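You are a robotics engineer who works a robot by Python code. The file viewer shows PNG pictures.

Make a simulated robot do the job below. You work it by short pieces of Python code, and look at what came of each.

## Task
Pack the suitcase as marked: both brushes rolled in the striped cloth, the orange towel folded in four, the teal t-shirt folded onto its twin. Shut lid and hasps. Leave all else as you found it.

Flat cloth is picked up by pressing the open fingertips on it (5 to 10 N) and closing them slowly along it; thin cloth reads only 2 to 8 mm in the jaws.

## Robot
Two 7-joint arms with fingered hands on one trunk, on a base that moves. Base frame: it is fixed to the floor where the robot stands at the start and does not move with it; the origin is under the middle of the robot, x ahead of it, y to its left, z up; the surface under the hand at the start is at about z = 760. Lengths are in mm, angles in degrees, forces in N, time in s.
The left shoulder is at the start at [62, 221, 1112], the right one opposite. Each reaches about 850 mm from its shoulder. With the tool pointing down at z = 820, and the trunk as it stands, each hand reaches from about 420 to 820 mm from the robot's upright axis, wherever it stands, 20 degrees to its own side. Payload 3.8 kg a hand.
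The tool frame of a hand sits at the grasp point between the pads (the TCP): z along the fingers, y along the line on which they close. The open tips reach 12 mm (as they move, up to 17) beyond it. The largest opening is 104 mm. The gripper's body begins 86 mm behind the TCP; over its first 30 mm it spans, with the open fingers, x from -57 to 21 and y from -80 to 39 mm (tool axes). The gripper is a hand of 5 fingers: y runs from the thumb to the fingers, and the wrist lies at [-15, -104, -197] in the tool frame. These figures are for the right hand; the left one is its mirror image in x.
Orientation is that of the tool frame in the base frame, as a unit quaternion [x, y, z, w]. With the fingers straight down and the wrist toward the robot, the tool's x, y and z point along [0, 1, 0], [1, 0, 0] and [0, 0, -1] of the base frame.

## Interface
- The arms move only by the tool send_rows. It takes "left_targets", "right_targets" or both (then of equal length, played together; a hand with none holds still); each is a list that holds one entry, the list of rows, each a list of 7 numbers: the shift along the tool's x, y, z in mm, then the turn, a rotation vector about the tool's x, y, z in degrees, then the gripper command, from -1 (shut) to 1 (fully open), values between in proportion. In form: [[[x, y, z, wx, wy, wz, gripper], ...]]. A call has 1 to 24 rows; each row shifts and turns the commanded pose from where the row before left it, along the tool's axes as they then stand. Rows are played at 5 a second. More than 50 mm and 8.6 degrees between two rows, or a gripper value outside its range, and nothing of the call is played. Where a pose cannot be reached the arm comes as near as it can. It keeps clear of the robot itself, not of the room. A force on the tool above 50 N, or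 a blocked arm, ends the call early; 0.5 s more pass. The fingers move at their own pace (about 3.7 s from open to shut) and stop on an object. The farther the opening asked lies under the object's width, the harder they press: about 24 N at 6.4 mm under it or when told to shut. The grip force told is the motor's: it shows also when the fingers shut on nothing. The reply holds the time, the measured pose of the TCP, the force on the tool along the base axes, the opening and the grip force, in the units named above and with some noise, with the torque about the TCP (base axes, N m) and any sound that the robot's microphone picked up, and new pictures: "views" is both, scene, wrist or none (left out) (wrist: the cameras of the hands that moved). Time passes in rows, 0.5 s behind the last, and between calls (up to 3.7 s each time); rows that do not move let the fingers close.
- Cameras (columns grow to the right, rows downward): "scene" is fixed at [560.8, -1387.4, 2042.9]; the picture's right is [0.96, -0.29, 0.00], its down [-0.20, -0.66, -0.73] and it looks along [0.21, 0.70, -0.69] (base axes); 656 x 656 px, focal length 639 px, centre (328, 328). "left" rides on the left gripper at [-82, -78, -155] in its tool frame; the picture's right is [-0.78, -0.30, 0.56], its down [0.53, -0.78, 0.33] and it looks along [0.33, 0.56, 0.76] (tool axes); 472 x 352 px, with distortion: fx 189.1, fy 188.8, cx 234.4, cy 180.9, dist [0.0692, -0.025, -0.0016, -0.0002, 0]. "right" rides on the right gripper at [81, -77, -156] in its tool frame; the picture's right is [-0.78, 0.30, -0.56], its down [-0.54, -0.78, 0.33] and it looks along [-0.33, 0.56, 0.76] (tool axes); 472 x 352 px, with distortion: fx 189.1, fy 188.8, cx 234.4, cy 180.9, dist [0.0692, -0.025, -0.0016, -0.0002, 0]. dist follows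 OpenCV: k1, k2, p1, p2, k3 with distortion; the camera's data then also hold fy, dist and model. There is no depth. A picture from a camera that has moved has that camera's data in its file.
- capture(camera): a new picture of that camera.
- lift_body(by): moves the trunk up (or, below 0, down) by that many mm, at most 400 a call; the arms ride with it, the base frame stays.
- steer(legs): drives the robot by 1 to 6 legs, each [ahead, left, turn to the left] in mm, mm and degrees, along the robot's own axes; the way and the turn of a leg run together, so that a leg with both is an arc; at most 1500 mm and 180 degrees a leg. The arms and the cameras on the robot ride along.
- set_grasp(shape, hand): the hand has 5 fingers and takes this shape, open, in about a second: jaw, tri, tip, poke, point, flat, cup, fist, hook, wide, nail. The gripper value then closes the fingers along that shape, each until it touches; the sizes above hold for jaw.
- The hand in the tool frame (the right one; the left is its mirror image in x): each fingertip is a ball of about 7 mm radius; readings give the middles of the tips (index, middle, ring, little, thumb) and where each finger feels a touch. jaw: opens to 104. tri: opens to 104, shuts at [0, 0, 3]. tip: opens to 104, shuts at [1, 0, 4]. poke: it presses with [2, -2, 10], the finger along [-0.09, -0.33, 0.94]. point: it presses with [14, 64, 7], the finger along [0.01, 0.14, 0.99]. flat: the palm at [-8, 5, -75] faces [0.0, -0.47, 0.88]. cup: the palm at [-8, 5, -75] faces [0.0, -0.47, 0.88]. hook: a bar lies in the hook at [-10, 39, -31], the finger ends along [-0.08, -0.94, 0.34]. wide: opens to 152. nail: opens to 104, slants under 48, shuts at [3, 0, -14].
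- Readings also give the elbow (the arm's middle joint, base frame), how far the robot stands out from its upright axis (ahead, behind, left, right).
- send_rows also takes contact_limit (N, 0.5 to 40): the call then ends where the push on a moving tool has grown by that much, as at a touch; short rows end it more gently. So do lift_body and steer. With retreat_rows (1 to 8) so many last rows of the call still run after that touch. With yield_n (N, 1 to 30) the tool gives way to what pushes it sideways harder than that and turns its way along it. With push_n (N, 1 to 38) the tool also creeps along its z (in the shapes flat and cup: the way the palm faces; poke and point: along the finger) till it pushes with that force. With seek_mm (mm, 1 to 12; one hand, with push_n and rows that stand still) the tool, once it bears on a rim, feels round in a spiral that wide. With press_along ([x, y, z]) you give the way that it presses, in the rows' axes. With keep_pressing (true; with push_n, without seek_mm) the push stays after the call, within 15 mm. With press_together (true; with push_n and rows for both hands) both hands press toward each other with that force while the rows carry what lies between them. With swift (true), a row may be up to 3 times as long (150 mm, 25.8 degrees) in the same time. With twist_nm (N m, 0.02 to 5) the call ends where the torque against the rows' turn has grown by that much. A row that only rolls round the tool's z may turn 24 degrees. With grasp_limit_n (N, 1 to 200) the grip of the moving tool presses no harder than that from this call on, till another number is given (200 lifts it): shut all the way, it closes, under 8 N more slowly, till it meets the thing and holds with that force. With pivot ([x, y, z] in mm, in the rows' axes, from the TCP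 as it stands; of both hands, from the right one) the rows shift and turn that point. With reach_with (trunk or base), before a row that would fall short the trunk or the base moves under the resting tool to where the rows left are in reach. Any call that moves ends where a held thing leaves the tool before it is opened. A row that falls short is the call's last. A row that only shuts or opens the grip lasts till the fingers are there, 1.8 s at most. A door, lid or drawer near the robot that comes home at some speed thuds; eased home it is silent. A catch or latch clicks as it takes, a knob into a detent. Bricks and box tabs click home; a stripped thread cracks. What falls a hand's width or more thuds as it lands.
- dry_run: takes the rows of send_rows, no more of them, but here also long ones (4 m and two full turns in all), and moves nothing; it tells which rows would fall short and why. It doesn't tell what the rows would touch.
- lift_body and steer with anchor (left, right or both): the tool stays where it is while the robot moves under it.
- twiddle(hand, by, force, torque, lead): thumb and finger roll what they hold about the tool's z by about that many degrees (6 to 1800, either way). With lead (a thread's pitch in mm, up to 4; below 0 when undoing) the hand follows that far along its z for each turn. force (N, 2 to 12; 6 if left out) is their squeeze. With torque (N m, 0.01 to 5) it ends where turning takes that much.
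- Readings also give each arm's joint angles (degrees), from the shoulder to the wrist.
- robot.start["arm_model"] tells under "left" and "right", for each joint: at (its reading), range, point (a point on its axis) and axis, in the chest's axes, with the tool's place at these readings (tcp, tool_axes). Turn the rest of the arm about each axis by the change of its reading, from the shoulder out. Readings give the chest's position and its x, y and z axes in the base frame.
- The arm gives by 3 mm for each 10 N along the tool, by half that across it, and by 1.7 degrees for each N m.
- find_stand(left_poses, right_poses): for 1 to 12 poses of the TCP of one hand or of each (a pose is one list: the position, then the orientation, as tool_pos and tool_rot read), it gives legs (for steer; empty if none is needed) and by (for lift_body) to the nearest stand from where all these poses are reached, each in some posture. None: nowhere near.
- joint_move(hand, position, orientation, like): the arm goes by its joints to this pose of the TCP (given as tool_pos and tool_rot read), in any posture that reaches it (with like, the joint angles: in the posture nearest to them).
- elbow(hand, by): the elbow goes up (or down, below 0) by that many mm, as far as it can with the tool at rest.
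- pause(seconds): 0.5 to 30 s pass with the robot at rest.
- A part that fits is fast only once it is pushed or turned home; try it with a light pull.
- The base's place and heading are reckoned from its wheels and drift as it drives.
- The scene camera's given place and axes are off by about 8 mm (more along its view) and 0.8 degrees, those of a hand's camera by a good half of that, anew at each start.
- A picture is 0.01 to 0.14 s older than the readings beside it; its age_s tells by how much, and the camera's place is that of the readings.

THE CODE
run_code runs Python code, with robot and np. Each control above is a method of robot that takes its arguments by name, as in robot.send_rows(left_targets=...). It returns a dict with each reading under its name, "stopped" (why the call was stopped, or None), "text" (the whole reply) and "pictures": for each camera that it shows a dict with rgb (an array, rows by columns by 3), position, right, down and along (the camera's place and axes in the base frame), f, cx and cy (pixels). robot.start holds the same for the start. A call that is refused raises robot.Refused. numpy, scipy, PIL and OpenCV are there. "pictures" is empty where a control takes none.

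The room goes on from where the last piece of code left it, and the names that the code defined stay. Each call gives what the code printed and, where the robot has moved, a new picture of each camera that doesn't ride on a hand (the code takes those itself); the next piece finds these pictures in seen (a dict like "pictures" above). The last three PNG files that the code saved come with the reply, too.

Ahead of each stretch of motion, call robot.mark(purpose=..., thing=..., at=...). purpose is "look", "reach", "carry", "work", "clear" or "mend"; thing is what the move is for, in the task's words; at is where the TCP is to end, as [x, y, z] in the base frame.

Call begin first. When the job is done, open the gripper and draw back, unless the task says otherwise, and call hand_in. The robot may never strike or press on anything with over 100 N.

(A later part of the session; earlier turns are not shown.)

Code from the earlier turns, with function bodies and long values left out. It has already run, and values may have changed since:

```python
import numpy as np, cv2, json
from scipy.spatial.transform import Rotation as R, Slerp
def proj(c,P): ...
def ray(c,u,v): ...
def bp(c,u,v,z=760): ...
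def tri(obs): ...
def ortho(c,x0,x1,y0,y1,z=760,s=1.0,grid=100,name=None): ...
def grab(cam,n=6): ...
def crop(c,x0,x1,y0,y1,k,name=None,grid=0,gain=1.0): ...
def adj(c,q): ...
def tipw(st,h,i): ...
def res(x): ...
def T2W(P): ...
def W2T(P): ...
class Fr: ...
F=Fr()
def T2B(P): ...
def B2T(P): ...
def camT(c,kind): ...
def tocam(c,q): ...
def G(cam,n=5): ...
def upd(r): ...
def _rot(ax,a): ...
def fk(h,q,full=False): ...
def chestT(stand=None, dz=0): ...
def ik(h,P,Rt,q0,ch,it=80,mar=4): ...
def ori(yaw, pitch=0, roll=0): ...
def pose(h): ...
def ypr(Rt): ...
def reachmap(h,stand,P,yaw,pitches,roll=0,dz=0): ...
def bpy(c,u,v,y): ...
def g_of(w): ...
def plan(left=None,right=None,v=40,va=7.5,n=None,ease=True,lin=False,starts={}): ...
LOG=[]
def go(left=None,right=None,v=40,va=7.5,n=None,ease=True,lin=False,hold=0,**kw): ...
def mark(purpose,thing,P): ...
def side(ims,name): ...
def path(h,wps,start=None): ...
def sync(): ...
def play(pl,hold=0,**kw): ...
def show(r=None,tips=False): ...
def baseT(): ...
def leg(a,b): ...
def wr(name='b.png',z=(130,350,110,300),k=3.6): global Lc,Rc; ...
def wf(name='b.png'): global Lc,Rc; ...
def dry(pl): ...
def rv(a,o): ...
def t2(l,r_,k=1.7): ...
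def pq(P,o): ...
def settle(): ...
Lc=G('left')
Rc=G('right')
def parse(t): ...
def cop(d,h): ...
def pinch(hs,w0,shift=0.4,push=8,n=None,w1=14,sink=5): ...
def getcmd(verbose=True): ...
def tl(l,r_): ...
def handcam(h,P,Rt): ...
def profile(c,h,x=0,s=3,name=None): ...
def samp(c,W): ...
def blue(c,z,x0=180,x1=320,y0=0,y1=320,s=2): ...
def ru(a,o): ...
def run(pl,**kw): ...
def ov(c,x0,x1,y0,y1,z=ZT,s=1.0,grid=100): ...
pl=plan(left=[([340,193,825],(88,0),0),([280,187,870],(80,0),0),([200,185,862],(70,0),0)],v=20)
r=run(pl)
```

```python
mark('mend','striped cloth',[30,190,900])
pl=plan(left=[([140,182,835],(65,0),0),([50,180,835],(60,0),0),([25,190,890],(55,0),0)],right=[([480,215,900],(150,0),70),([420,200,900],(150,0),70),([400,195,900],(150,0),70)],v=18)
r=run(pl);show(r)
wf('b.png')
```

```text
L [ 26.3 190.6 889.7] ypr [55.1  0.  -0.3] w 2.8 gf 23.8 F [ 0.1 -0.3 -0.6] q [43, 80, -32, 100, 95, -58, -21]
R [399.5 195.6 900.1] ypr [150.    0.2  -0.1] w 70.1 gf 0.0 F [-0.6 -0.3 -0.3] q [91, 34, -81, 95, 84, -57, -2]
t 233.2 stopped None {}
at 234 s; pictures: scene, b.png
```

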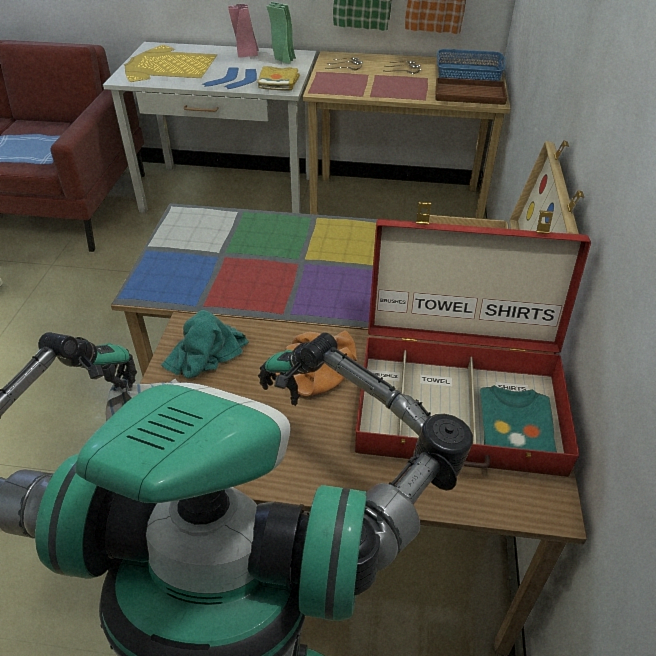

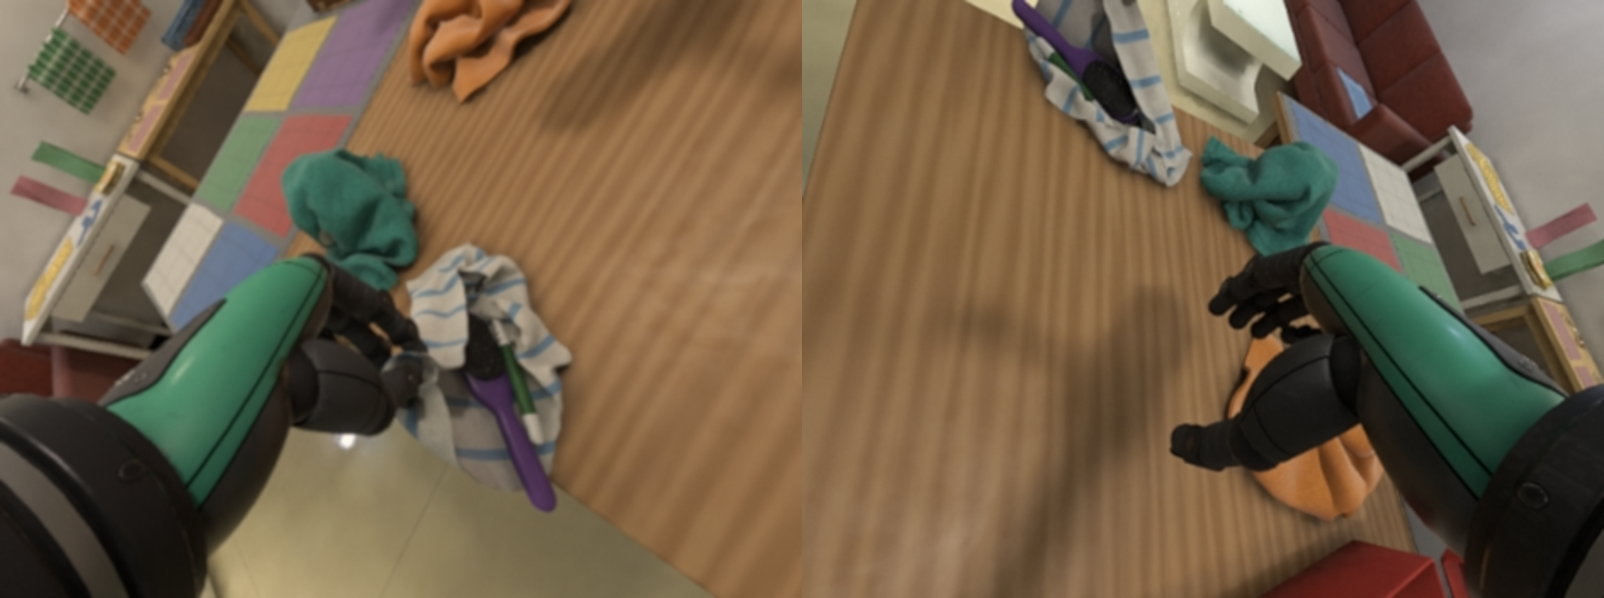

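```python
print('handle end',t2((544,503),(1020,5)));print('tb end',t2((536,438),(1036,45)));print('head',t2((485,345),(1110,85)))
side([ortho(Lc,-60,260,60,400,z=772,s=2.3,grid=20),ortho(Rc,-60,260,60,400,z=772,s=2.3,grid=20)],'c.png')
side([crop(Lc,220,350,130,310,5.5,gain=1.4),crop(Rc,110,250,0,120,5.5,gain=1.4)],'a.png')
```

```text
handle end (array([ -8.6, 113.9, 780. ]), [1.1055647330056906, 1.1055647330056346])
tb end (array([ 24.8, 133.4, 771.4]), [4.207490825586483, 4.207490825586446])
head (array([ 69.2, 196.2, 797.5]), [1.5546146530652722, 1.5546146530652762])
at 234 s; pictures: c.png, a.png
```

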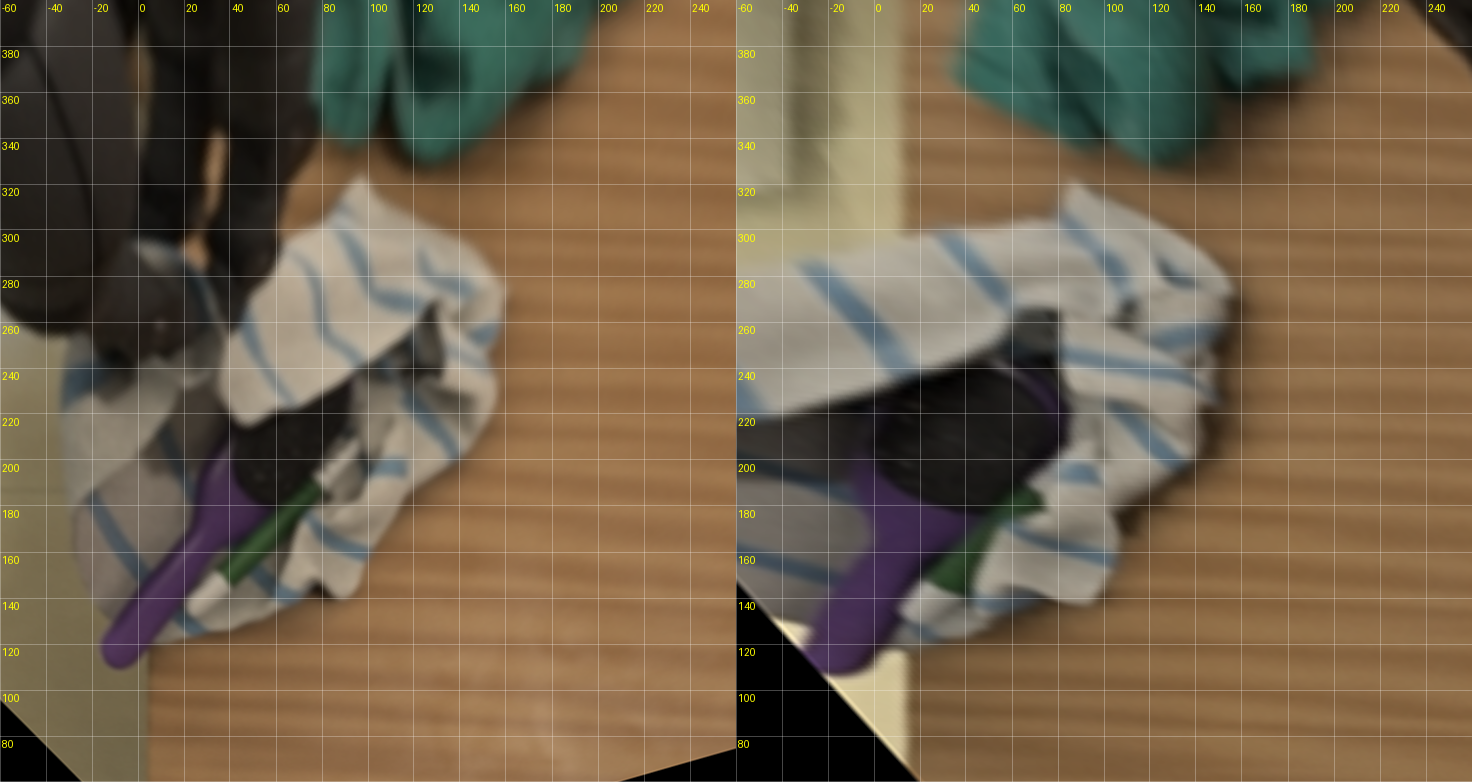

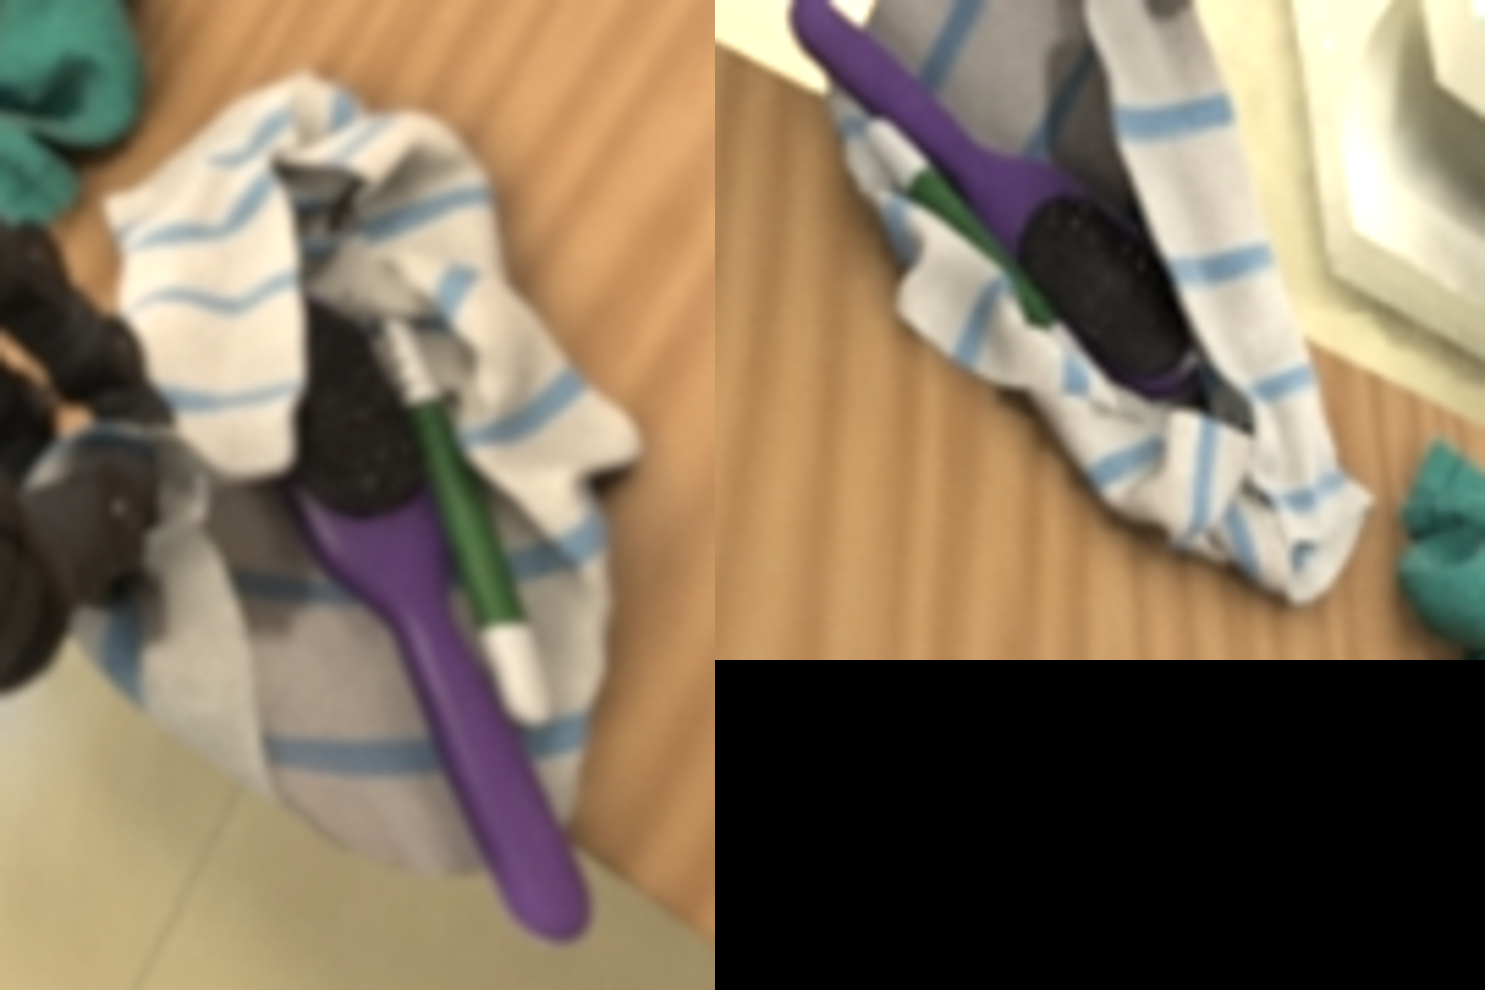

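```python
mark('mend','striped cloth',[130,215,975])
pl=plan(left=[([85,200,925],(60,0),0),([135,212,975],(65,0),0)],v=10)
r=run(pl);show(r)
wf('b.png')
```

```text
L [135.4 212.1 974.7] ypr [64.8 -0.3  0. ] w 2.8 gf 24.5 F [-0.  -0.2 -0.5] q [64, 64, -36, 108, 74, -77, 11]
R [399.7 195.7 900.2] ypr [150.    0.2  -0.1] w 70.1 gf 0.0 F [-0.3 -0.5 -0.2] q [91, 34, -81, 95, 84, -57, -2]
t 237.8 stopped None {}
at 238 s; pictures: scene, b.png
```

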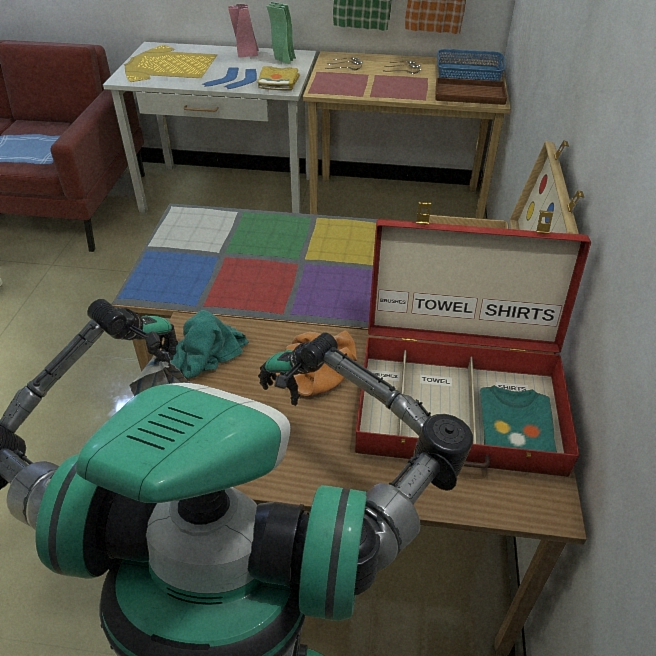

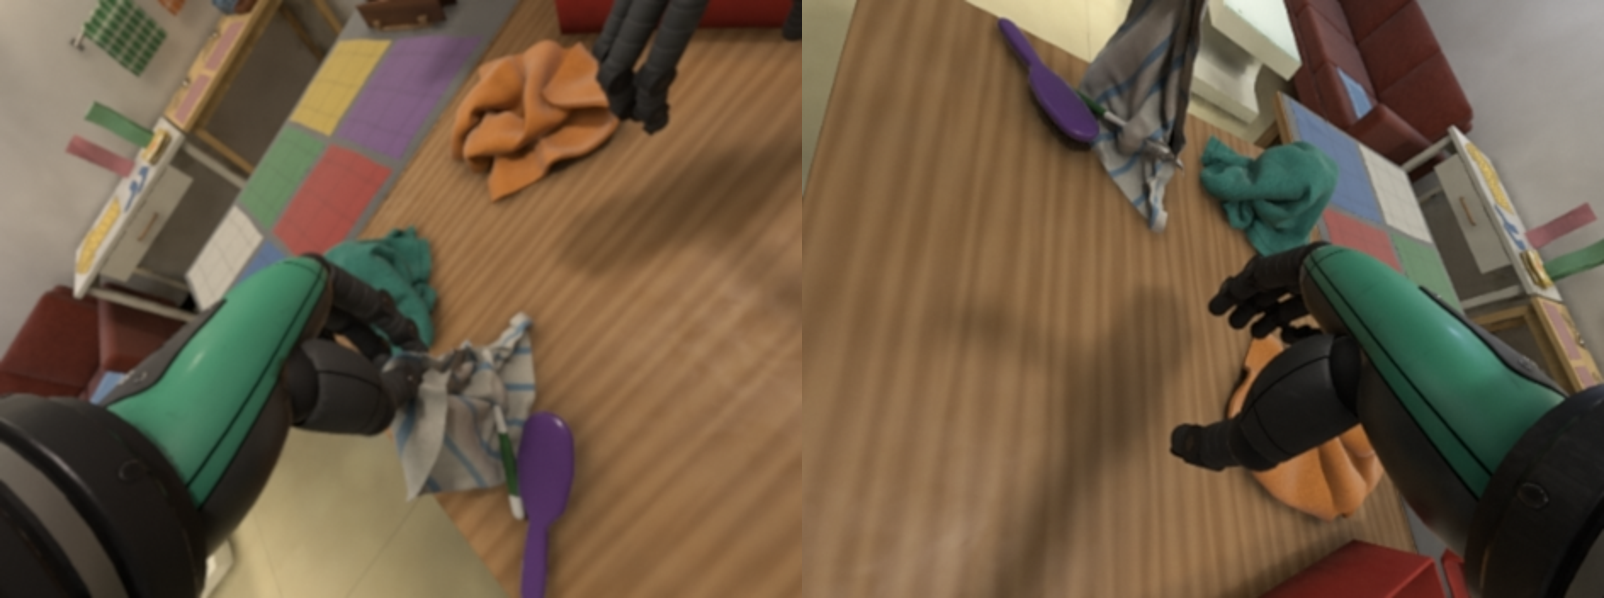

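```python
print('handle end',bp(Rc,(1005-802)/1.7,20/1.7,772),'head',bp(Rc,(1085-802)/1.7,135/1.7,785))
pl=plan(left=[([150,235,1030],(70,0),0),([175,255,1085],(75,0),0)],v=11)
r=run(pl);show(r)
wf('b.png')
```

```text
handle end [ 14.1 101.4 772. ] head [139.6 172.1 785. ]
L [ 175.7  254.7 1084.5] ypr [75.  -0.1 -0. ] w 2.8 gf 24.0 F [-0.2 -0.2 -0.2] q [86, 46, -40, 94, 64, -95, 21]
R [399.6 195.6 900.3] ypr [150.    0.2  -0.1] w 70.1 gf 0.0 F [-0.4 -0.4 -0.4] q [91, 34, -81, 95, 84, -57, -2]
t 241.3 stopped None {}
at 243 s; pictures: scene, b.png
```

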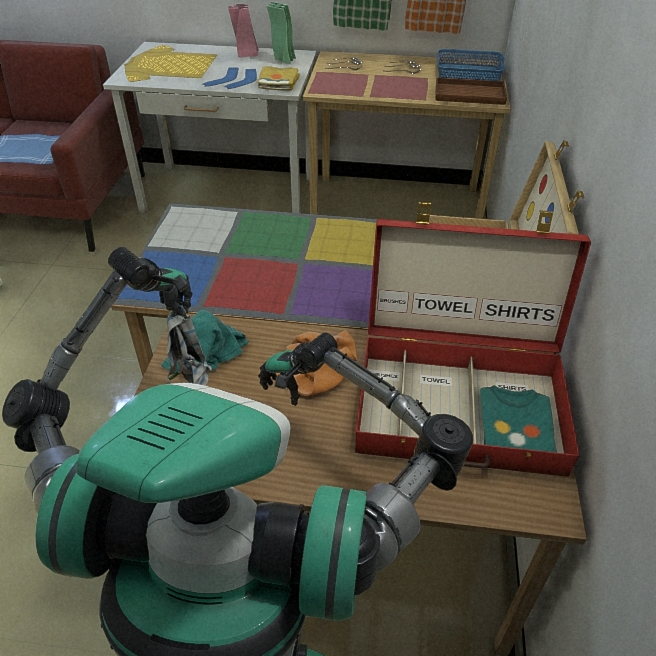

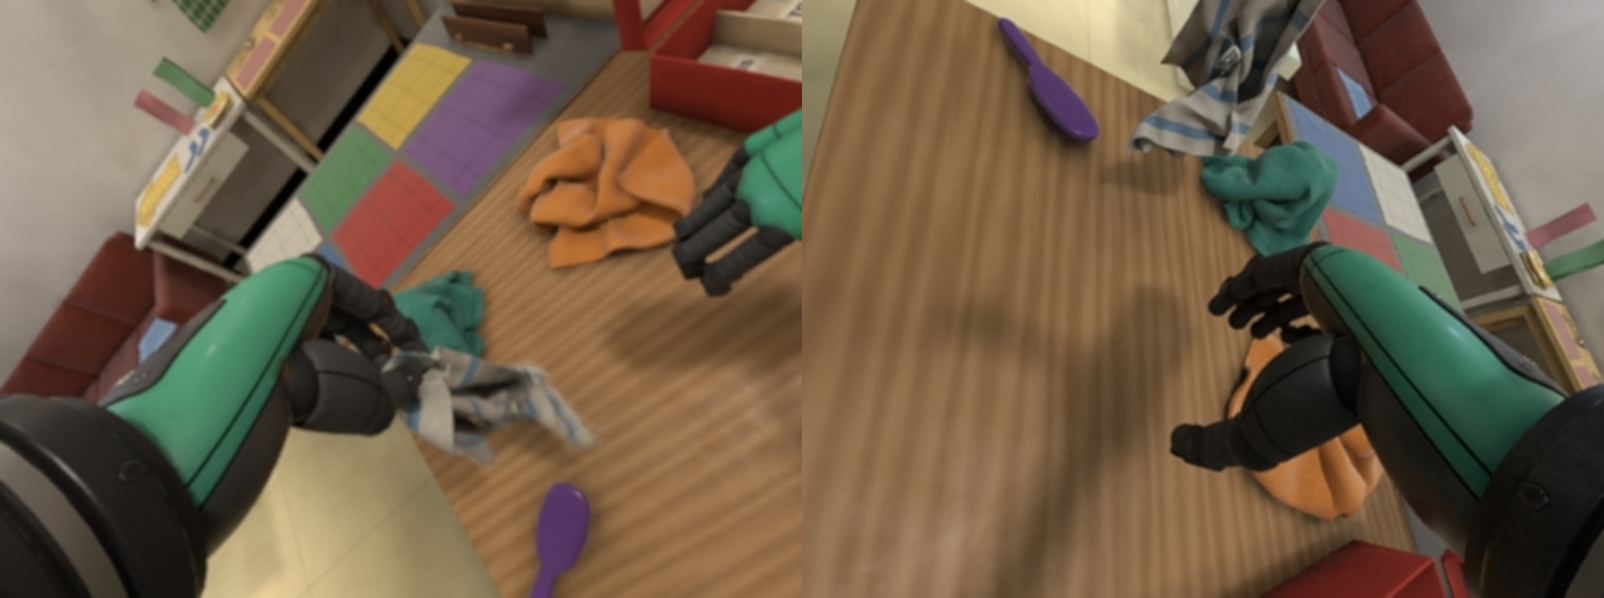

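```python
print(LOG[-1][-400:])
Lc=G('left',3);Rc=G('right',3);Sc=G('scene',5)
side([crop(Lc,220,370,180,300,5.3,gain=1.6),crop(Rc,180,330,0,120,5.3,gain=1.6)],'a.png')
crop(Sc,140,240,290,400,9,'b.png',gain=1.5)
side([crop(Lc,0,472,0,352,1.7),crop(Rc,0,472,0,352,1.7)],'c.png')
```

```text
34.1, -81.3, 95.3, 84.2, -57.0, -2.2]
right_elbow: [971.9, -775.8, 1077.2]
left joints allow a turn about the tool's z of: [90.0, -130.0]
trunk travel left (down, up): [-194.0, 263.0]
robot x, y, heading: [506.7, -899.3, 63.4]
stands out: [640.0, 370.0, 500.0, 430.0]
chest position: [517.3, -877.1, 1119.7]
chest axes: [[0.4424, 0.8786, -0.1802], [-0.8932, 0.4497, -0.0001], [0.0809, 0.161, 0.9836]]
at 243 s; pictures: a.png, b.png, c.png
```

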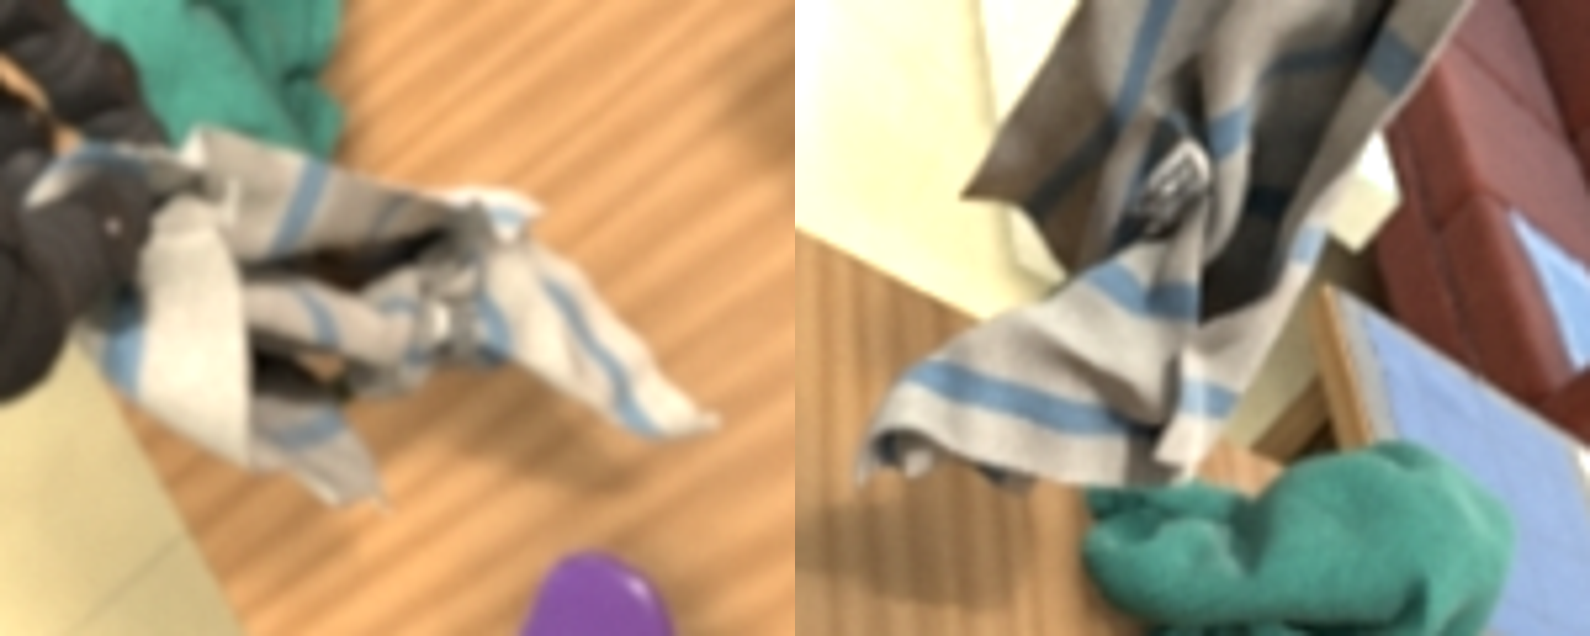

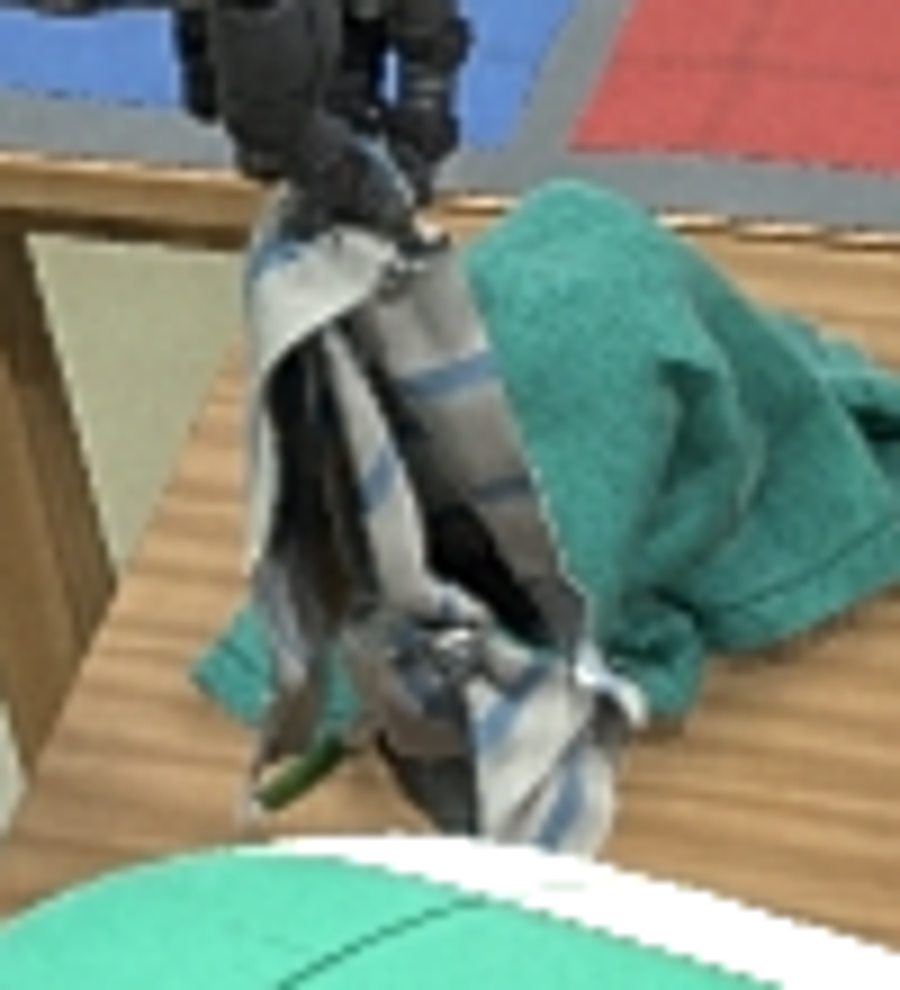

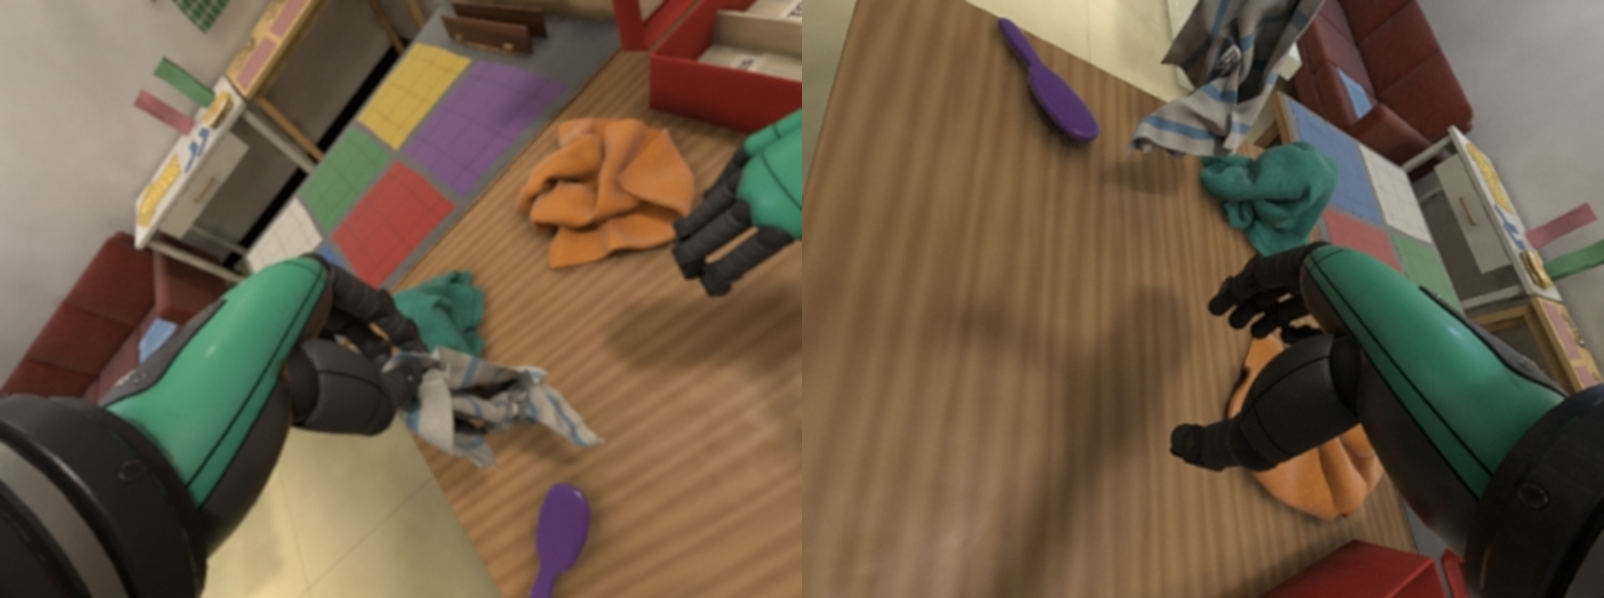

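```python
Hd,e=tri([(Rc,251.7,34),(Lc,305,239.4),(Sc,189.5,360.6)]);print(Hd,e)
d=ray(Sc,168.6,388.7);o=Sc['position']
for t in np.arange(1350,1750,20):
    P=o+d*t
    if abs(np.linalg.norm(P-Hd)-128)<14: print(t,P,np.linalg.norm(P-Hd),proj(Lc,P),proj(Rc,P))
print('corner',tri([(Rc,180+(965-795)/5.3,197/5.3),(Lc,220+385/5.3,180+507/5.3)]))
print('low corner',tri([(Rc,180+(860-795)/5.3,485/5.3),(Lc,220+718/5.3,180+422/5.3)]))
```

```text
[190.2 231.1 944.7] [4.415544059736574, 4.484698190675119, 5.314841861101463]
1450 [181.5 109.8 985.7] 128.29898924505565 [383. 359.] [ 162.2 -110.6]
1650 [117.4 230.4 839.6] 127.89711606644036 [291.1 272.2] [209.1  58.9]
corner (array([126.8, 216.4, 878.8]), [2.0173399802306595, 2.017339980230538])
low corner (array([221. , 183.4, 856.6]), [0.0003982368302744503, 0.0003982368302609285])
at 243 s; pictures: none, as the robot has not moved
```

```python
mark('mend','toothbrush',[290,290,985])
pl=plan(left=[([235,240,1080],(105,0),0),([285,235,1050],(140,0),0),([290,255,1015],(145,0),0),([292,300,985],(145,0),0)],right=[([470,150,900],(150,0),60),([490,110,890],(155,0),50),([490,105,885],(155,0),50),([490,100,880],(155,0),50)],v=14,va=4)
r=run(pl,hold=3);show(r)
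wf('b.png');Sc=G('scene');crop(Sc,180,320,290,420,7,'a.png',gain=1.5)
```

```text
L [292.5 300.2 984.3] ypr [145.2   0.1  -0.1] w 0.6 gf 23.8 F [-0.2 -0.3 -0.5] q [113, 17, -98, 69, 67, -102, 105]
R [489.4 100.4 879.9] ypr [154.9   0.2  -0.1] w 49.9 gf 0.0 F [-0.4 -0.2 -0.2] q [87, 59, -81, 120, 88, -54, -9]
t 249.7 stopped None {'left_mean force': [-0.26, -0.11, -0.53], 'right_mean force': [-0.34, 0.01, -0.25]}
at 250 s; pictures: scene, b.png, a.png
```

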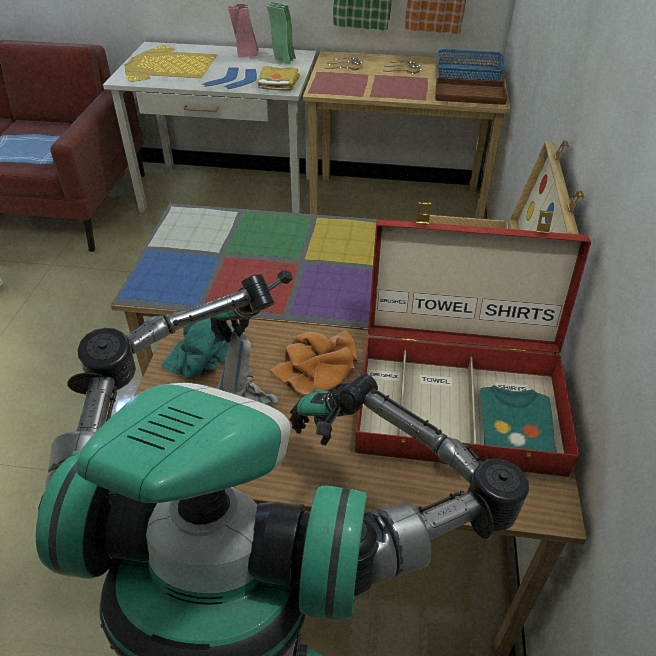

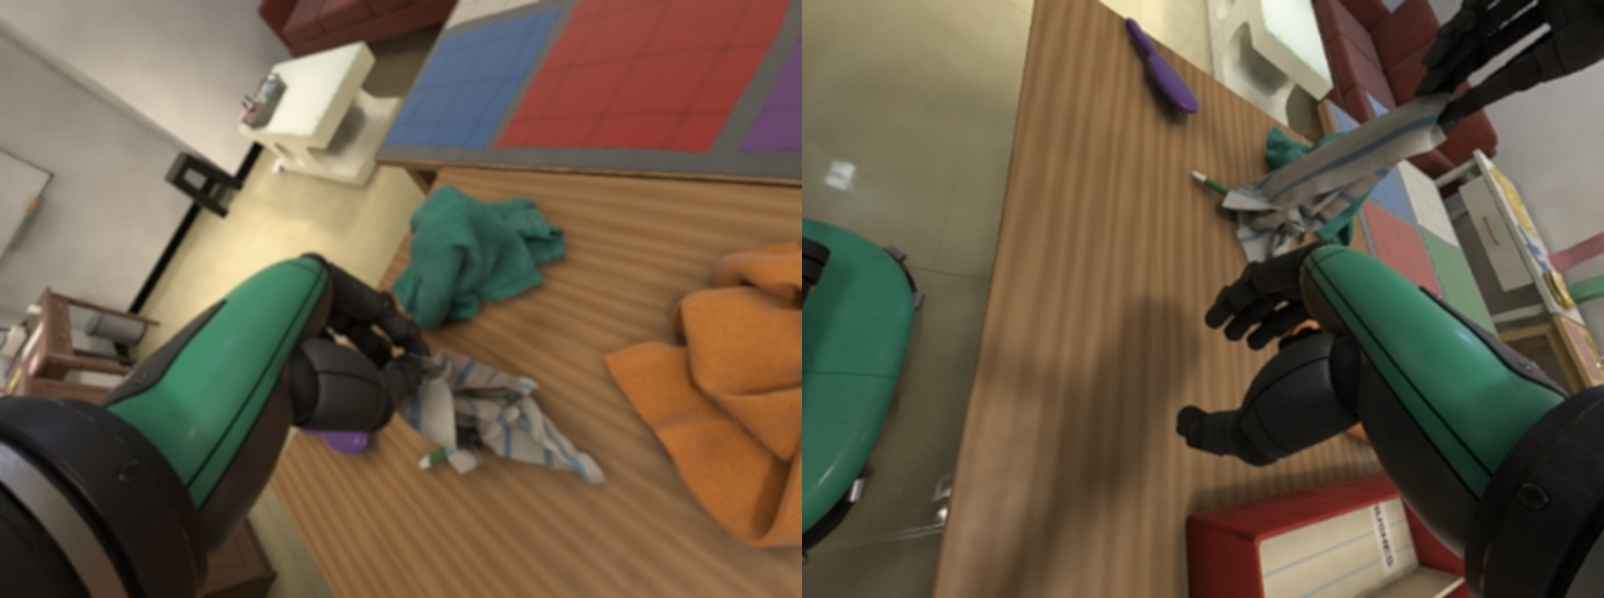

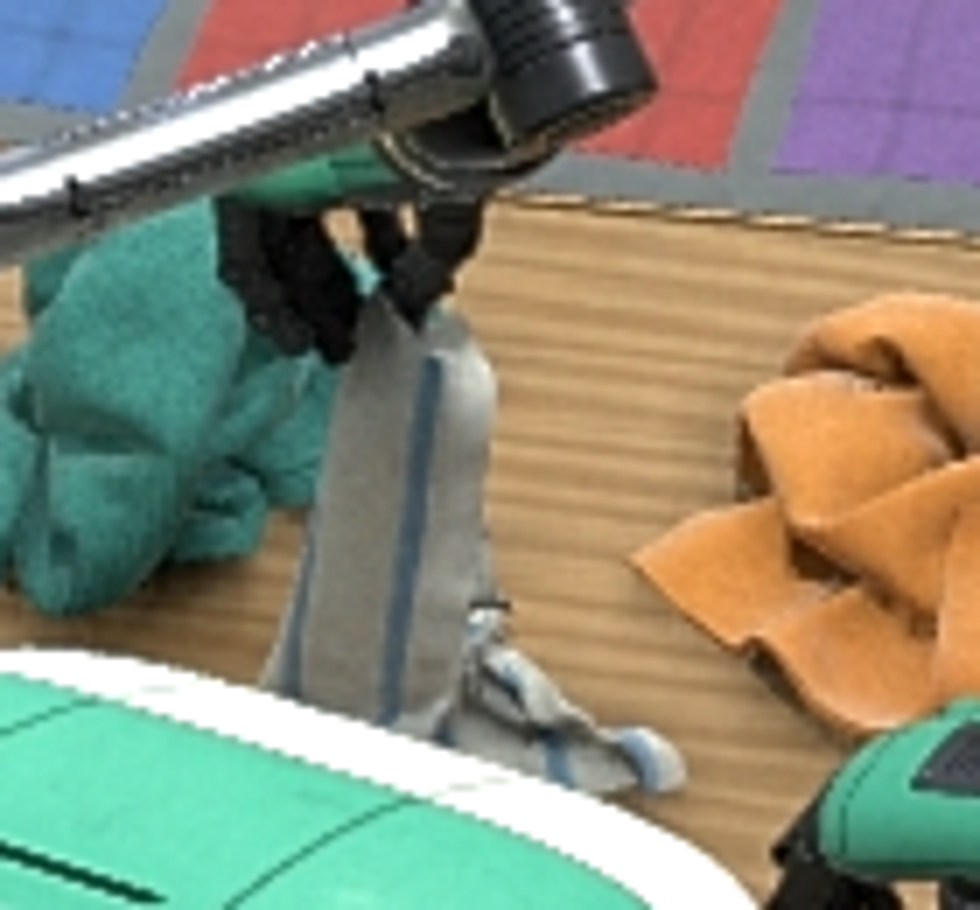

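```python
side([crop(Lc,230,370,190,300,5.6,gain=1.6),crop(Rc,215,355,60,170,5.6,gain=1.6)],'a.png')
E,e=t2((421,465),(1193,174));print(E,e);Hd,e=t2((507,413),(1291,228));print(Hd,e,np.linalg.norm(Hd-E))
print(t2((430,461),(1203,180)),t2((447,454),(1225,193)))
print(bp(Lc,421/1.7,465/1.7,769),bp(Rc,391/1.7,174/1.7,769))
```

```text
[227.3 185.1 767.9] [4.316117464103332, 4.316117464103319]
[301.3 295.5 817. ] [5.212524700279499, 5.212524700279488] 141.67515322817718
(array([236.1, 196.8, 772.5]), [5.270347361172832, 5.270347361172867]) (array([255.7, 219.7, 785.5]), [5.055354044878913, 5.055354044878878])
[233.3 188.3 769. ] [223.6 185.1 769. ]
at 250 s; pictures: a.png
```

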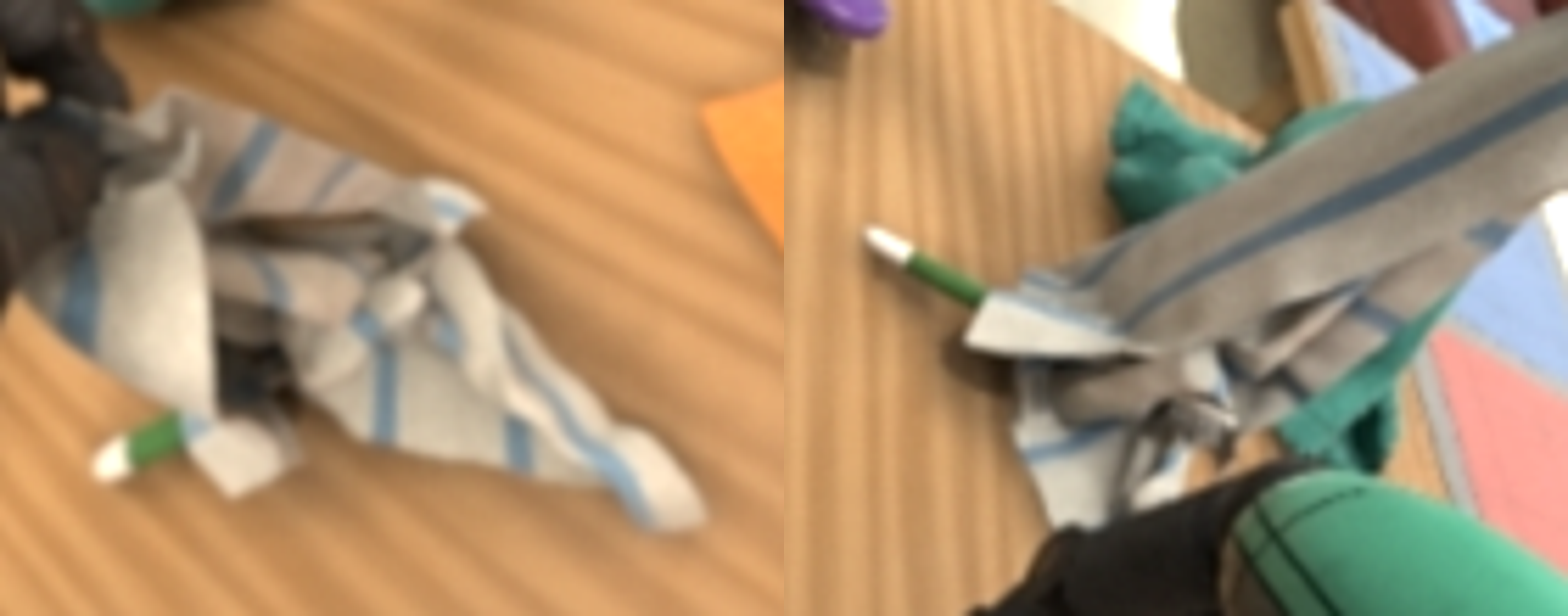

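```python
ax=np.array([0.53,0.77,0.36]);ax/=np.linalg.norm(ax)
oT=R.from_rotvec(np.radians(20)*np.array([np.sin(np.radians(55.5)),-np.cos(np.radians(55.5)),0]))*ori(145.5)
print(oT.apply([-1,0,0]),oT.apply([0,0,1]))
Pg=np.array([235.3,202,779.]);zt=oT.apply([0,0,1])
mark('mend','toothbrush',Pg)
pl=plan(right=[([330,140,860],(148,0),40),(Pg-zt*45,oT,36)],v=30)
r=run(pl,hold=1);show(r)
wf('b.png')
E,e=t2((421,465),(1193,174))
```

```text
[0.5 0.8 0.3] [ 0.2  0.3 -0.9]
L [292.9 300.1 984.5] ypr [145.2   0.1  -0.1] w 0.6 gf 23.8 F [-0.1 -0.4 -0.5] q [113, 17, -98, 69, 67, -102, 105]
R [226.1 189.7 821.2] ypr [145.6   0.2 -20. ] w 36.9 gf 0.1 F [-0.1 -0.4 -0.2] q [89, 0, -94, 80, 45, -58, 28]
t 253.2 stopped None {}
at 253 s; pictures: scene, b.png
```

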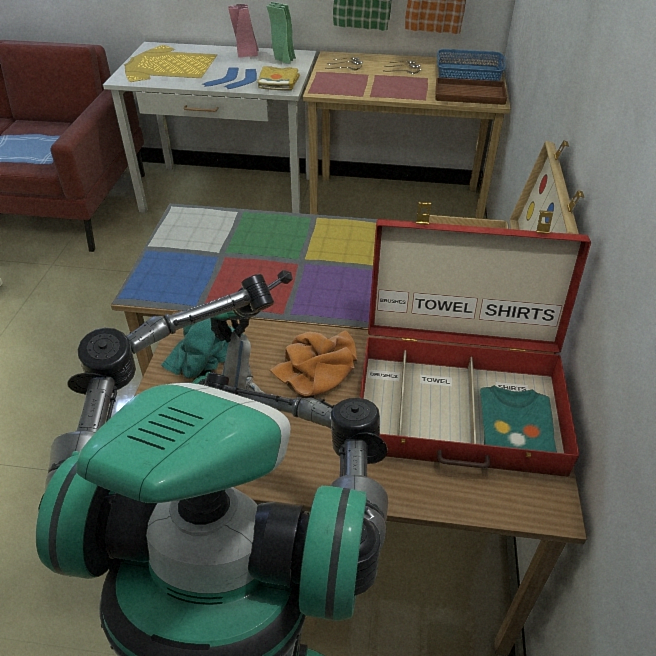

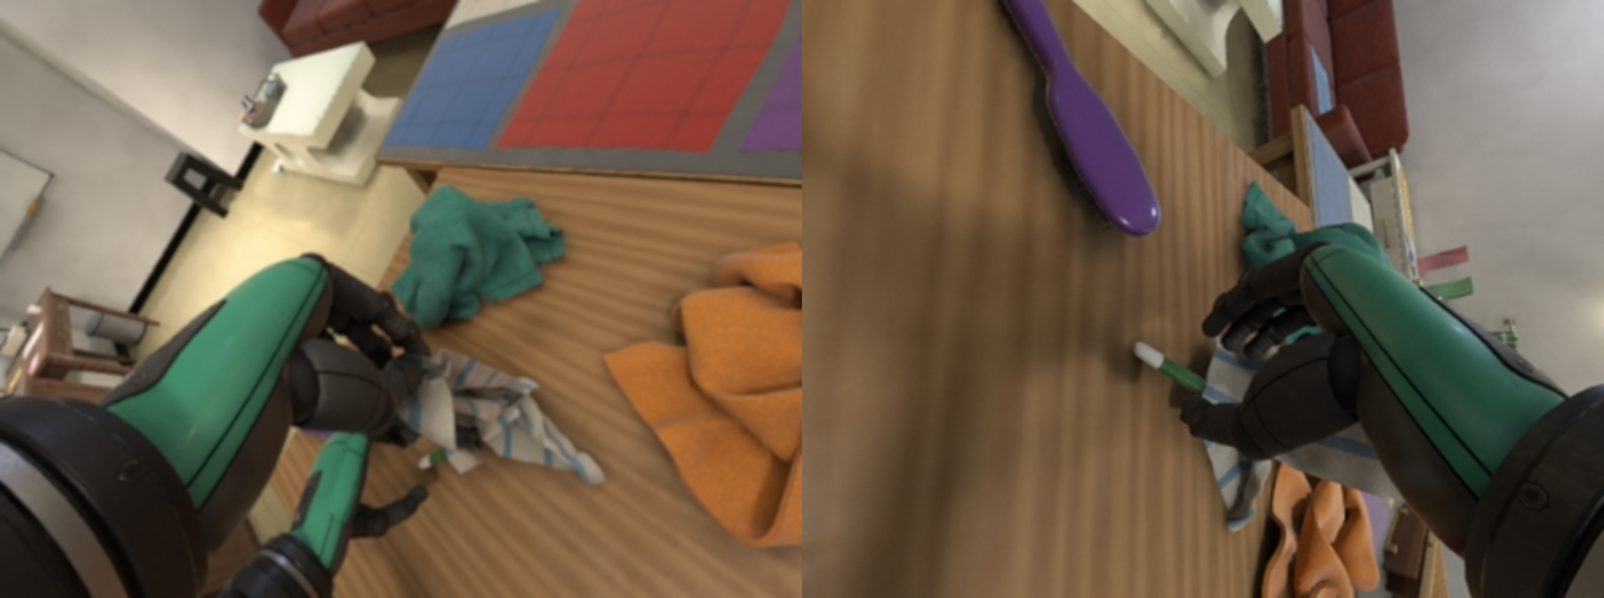

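```python
E2=bp(Rc,(1136-802)/1.7-.5,346/1.7-.5,769);G2=bp(Rc,(1162-802)/1.7-.5,361/1.7-.5,775.5);G3=bp(Rc,(1203-802)/1.7-.5,386/1.7-.5,787);print(E2,G2,G3)
Pg=G2+ax*4;Pg[2]=778.5;print(Pg)
r=go(right=[(Pg,oT,36)],v=8,contact_limit=3);show(r)
r=go(right=[(None,None,0)],n=6,ease=False,hold=3,grasp_limit_n=200);show(r,True)
wf('b.png')
```

```text
[214.  185.4 769. ] [225.4 202.7 775.5] [246.2 232.6 787. ]
[227.5 205.8 778.5]
L [292.7 300.1 984.5] ypr [145.2   0.1  -0.1] w 0.6 gf 24.7 F [-0.1 -0.2 -0.3] q [113, 17, -98, 69, 67, -102, 105]
R [227.1 206.3 779. ] ypr [145.6   0.2 -19.9] w 36.9 gf 0.1 F [-0.  -0.1  0.6] q [85, -1, -96, 73, 42, -53, 27]
t 255.8 stopped None {'right_touch': [[9.4, 25.9, 12.0], None, None, None, None]}
L [292.6 300.  984.6] ypr [145.2   0.1  -0.1] w 0.6 gf 24.2 F [-0.2 -0.3 -0.2] q [113, 17, -98, 69, 67, -102, 105]
   tips [[-9.6, 9.5, 3.8], [12.5, 7.4, 3.6], [27.7, 2.1, -0.3], [43.2, 4.4, -12.5], [-0.8, -0.2, 0.6]]
R [226.7 206.5 779.5] ypr [145.6   0.2 -19.9] w 0.0 gf 4.9 F [-0.8  0.4  2.5] q [85, -1, -96, 73, 42, -53, 26]
   tips [[5.9, 7.5, 4.7], [-11.5, 4.4, 4.1], [-27.4, 0.5, 0.8], [-42.5, 2.3, -11.1], [-0.7, -5.0, 4.5]]
t 258.4 stopped stopped in row 9 (right hand): the held thing left the tool; the commanded pose is now the measured one {'left_mean force': [-0.31, -0.19, -0.35], 'right_mean force': [-0.33, -0.13, 0.53], 'right_touch': [[10.4, 8.5, 9.0], None, None, None, [-1.8, -1.5, -5.8]]}
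at 263 s; pictures: scene, b.png
```

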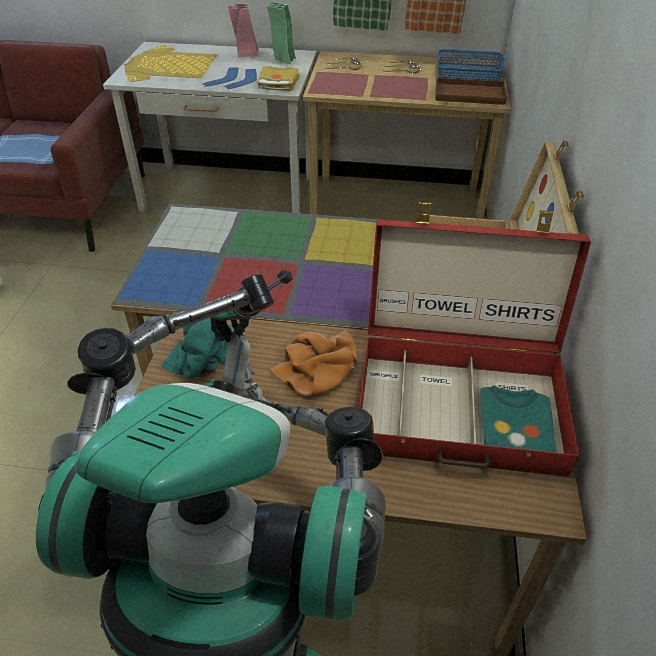

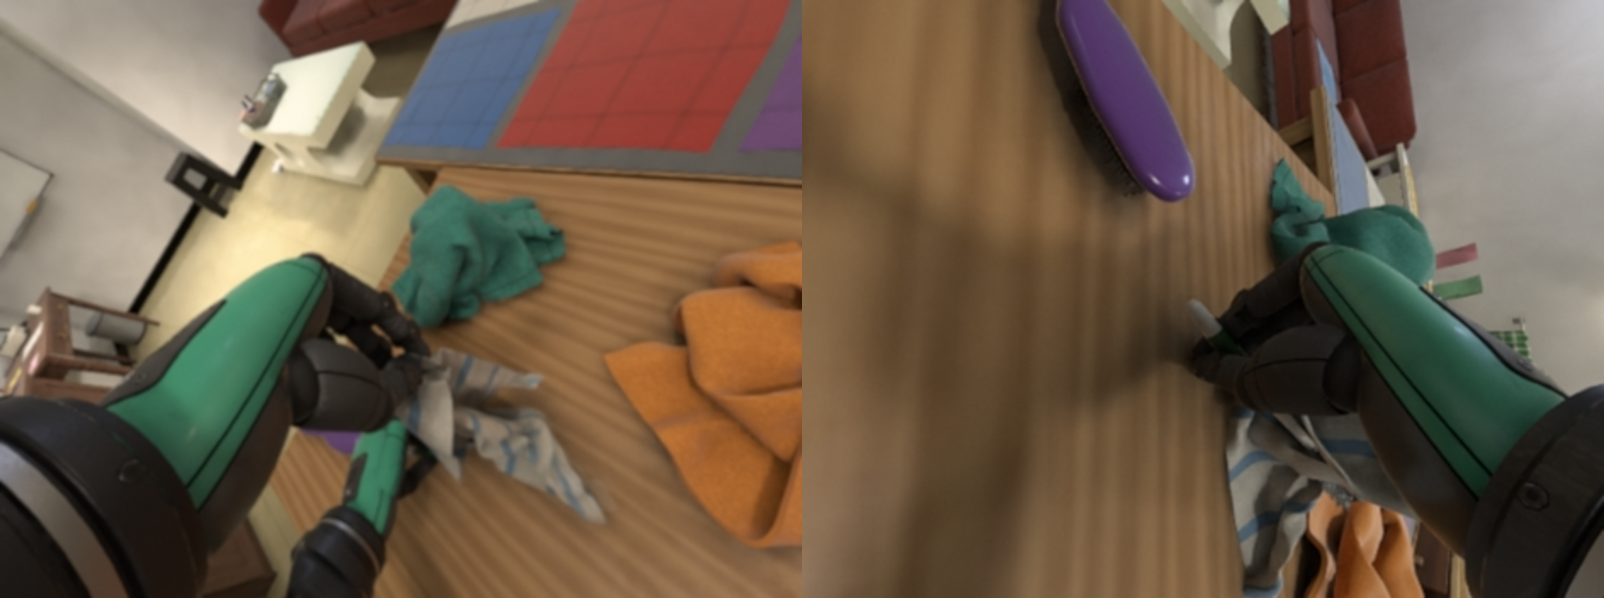

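```python
Sc=G('scene')
side([crop(Lc,220,370,190,320,5.4,gain=1.7),crop(Rc,210,360,160,352,4,gain=2)],'a.png');crop(Sc,200,300,320,420,8,'b.png',gain=1.5)
```

```text
at 269 s; pictures: a.png, b.png
```

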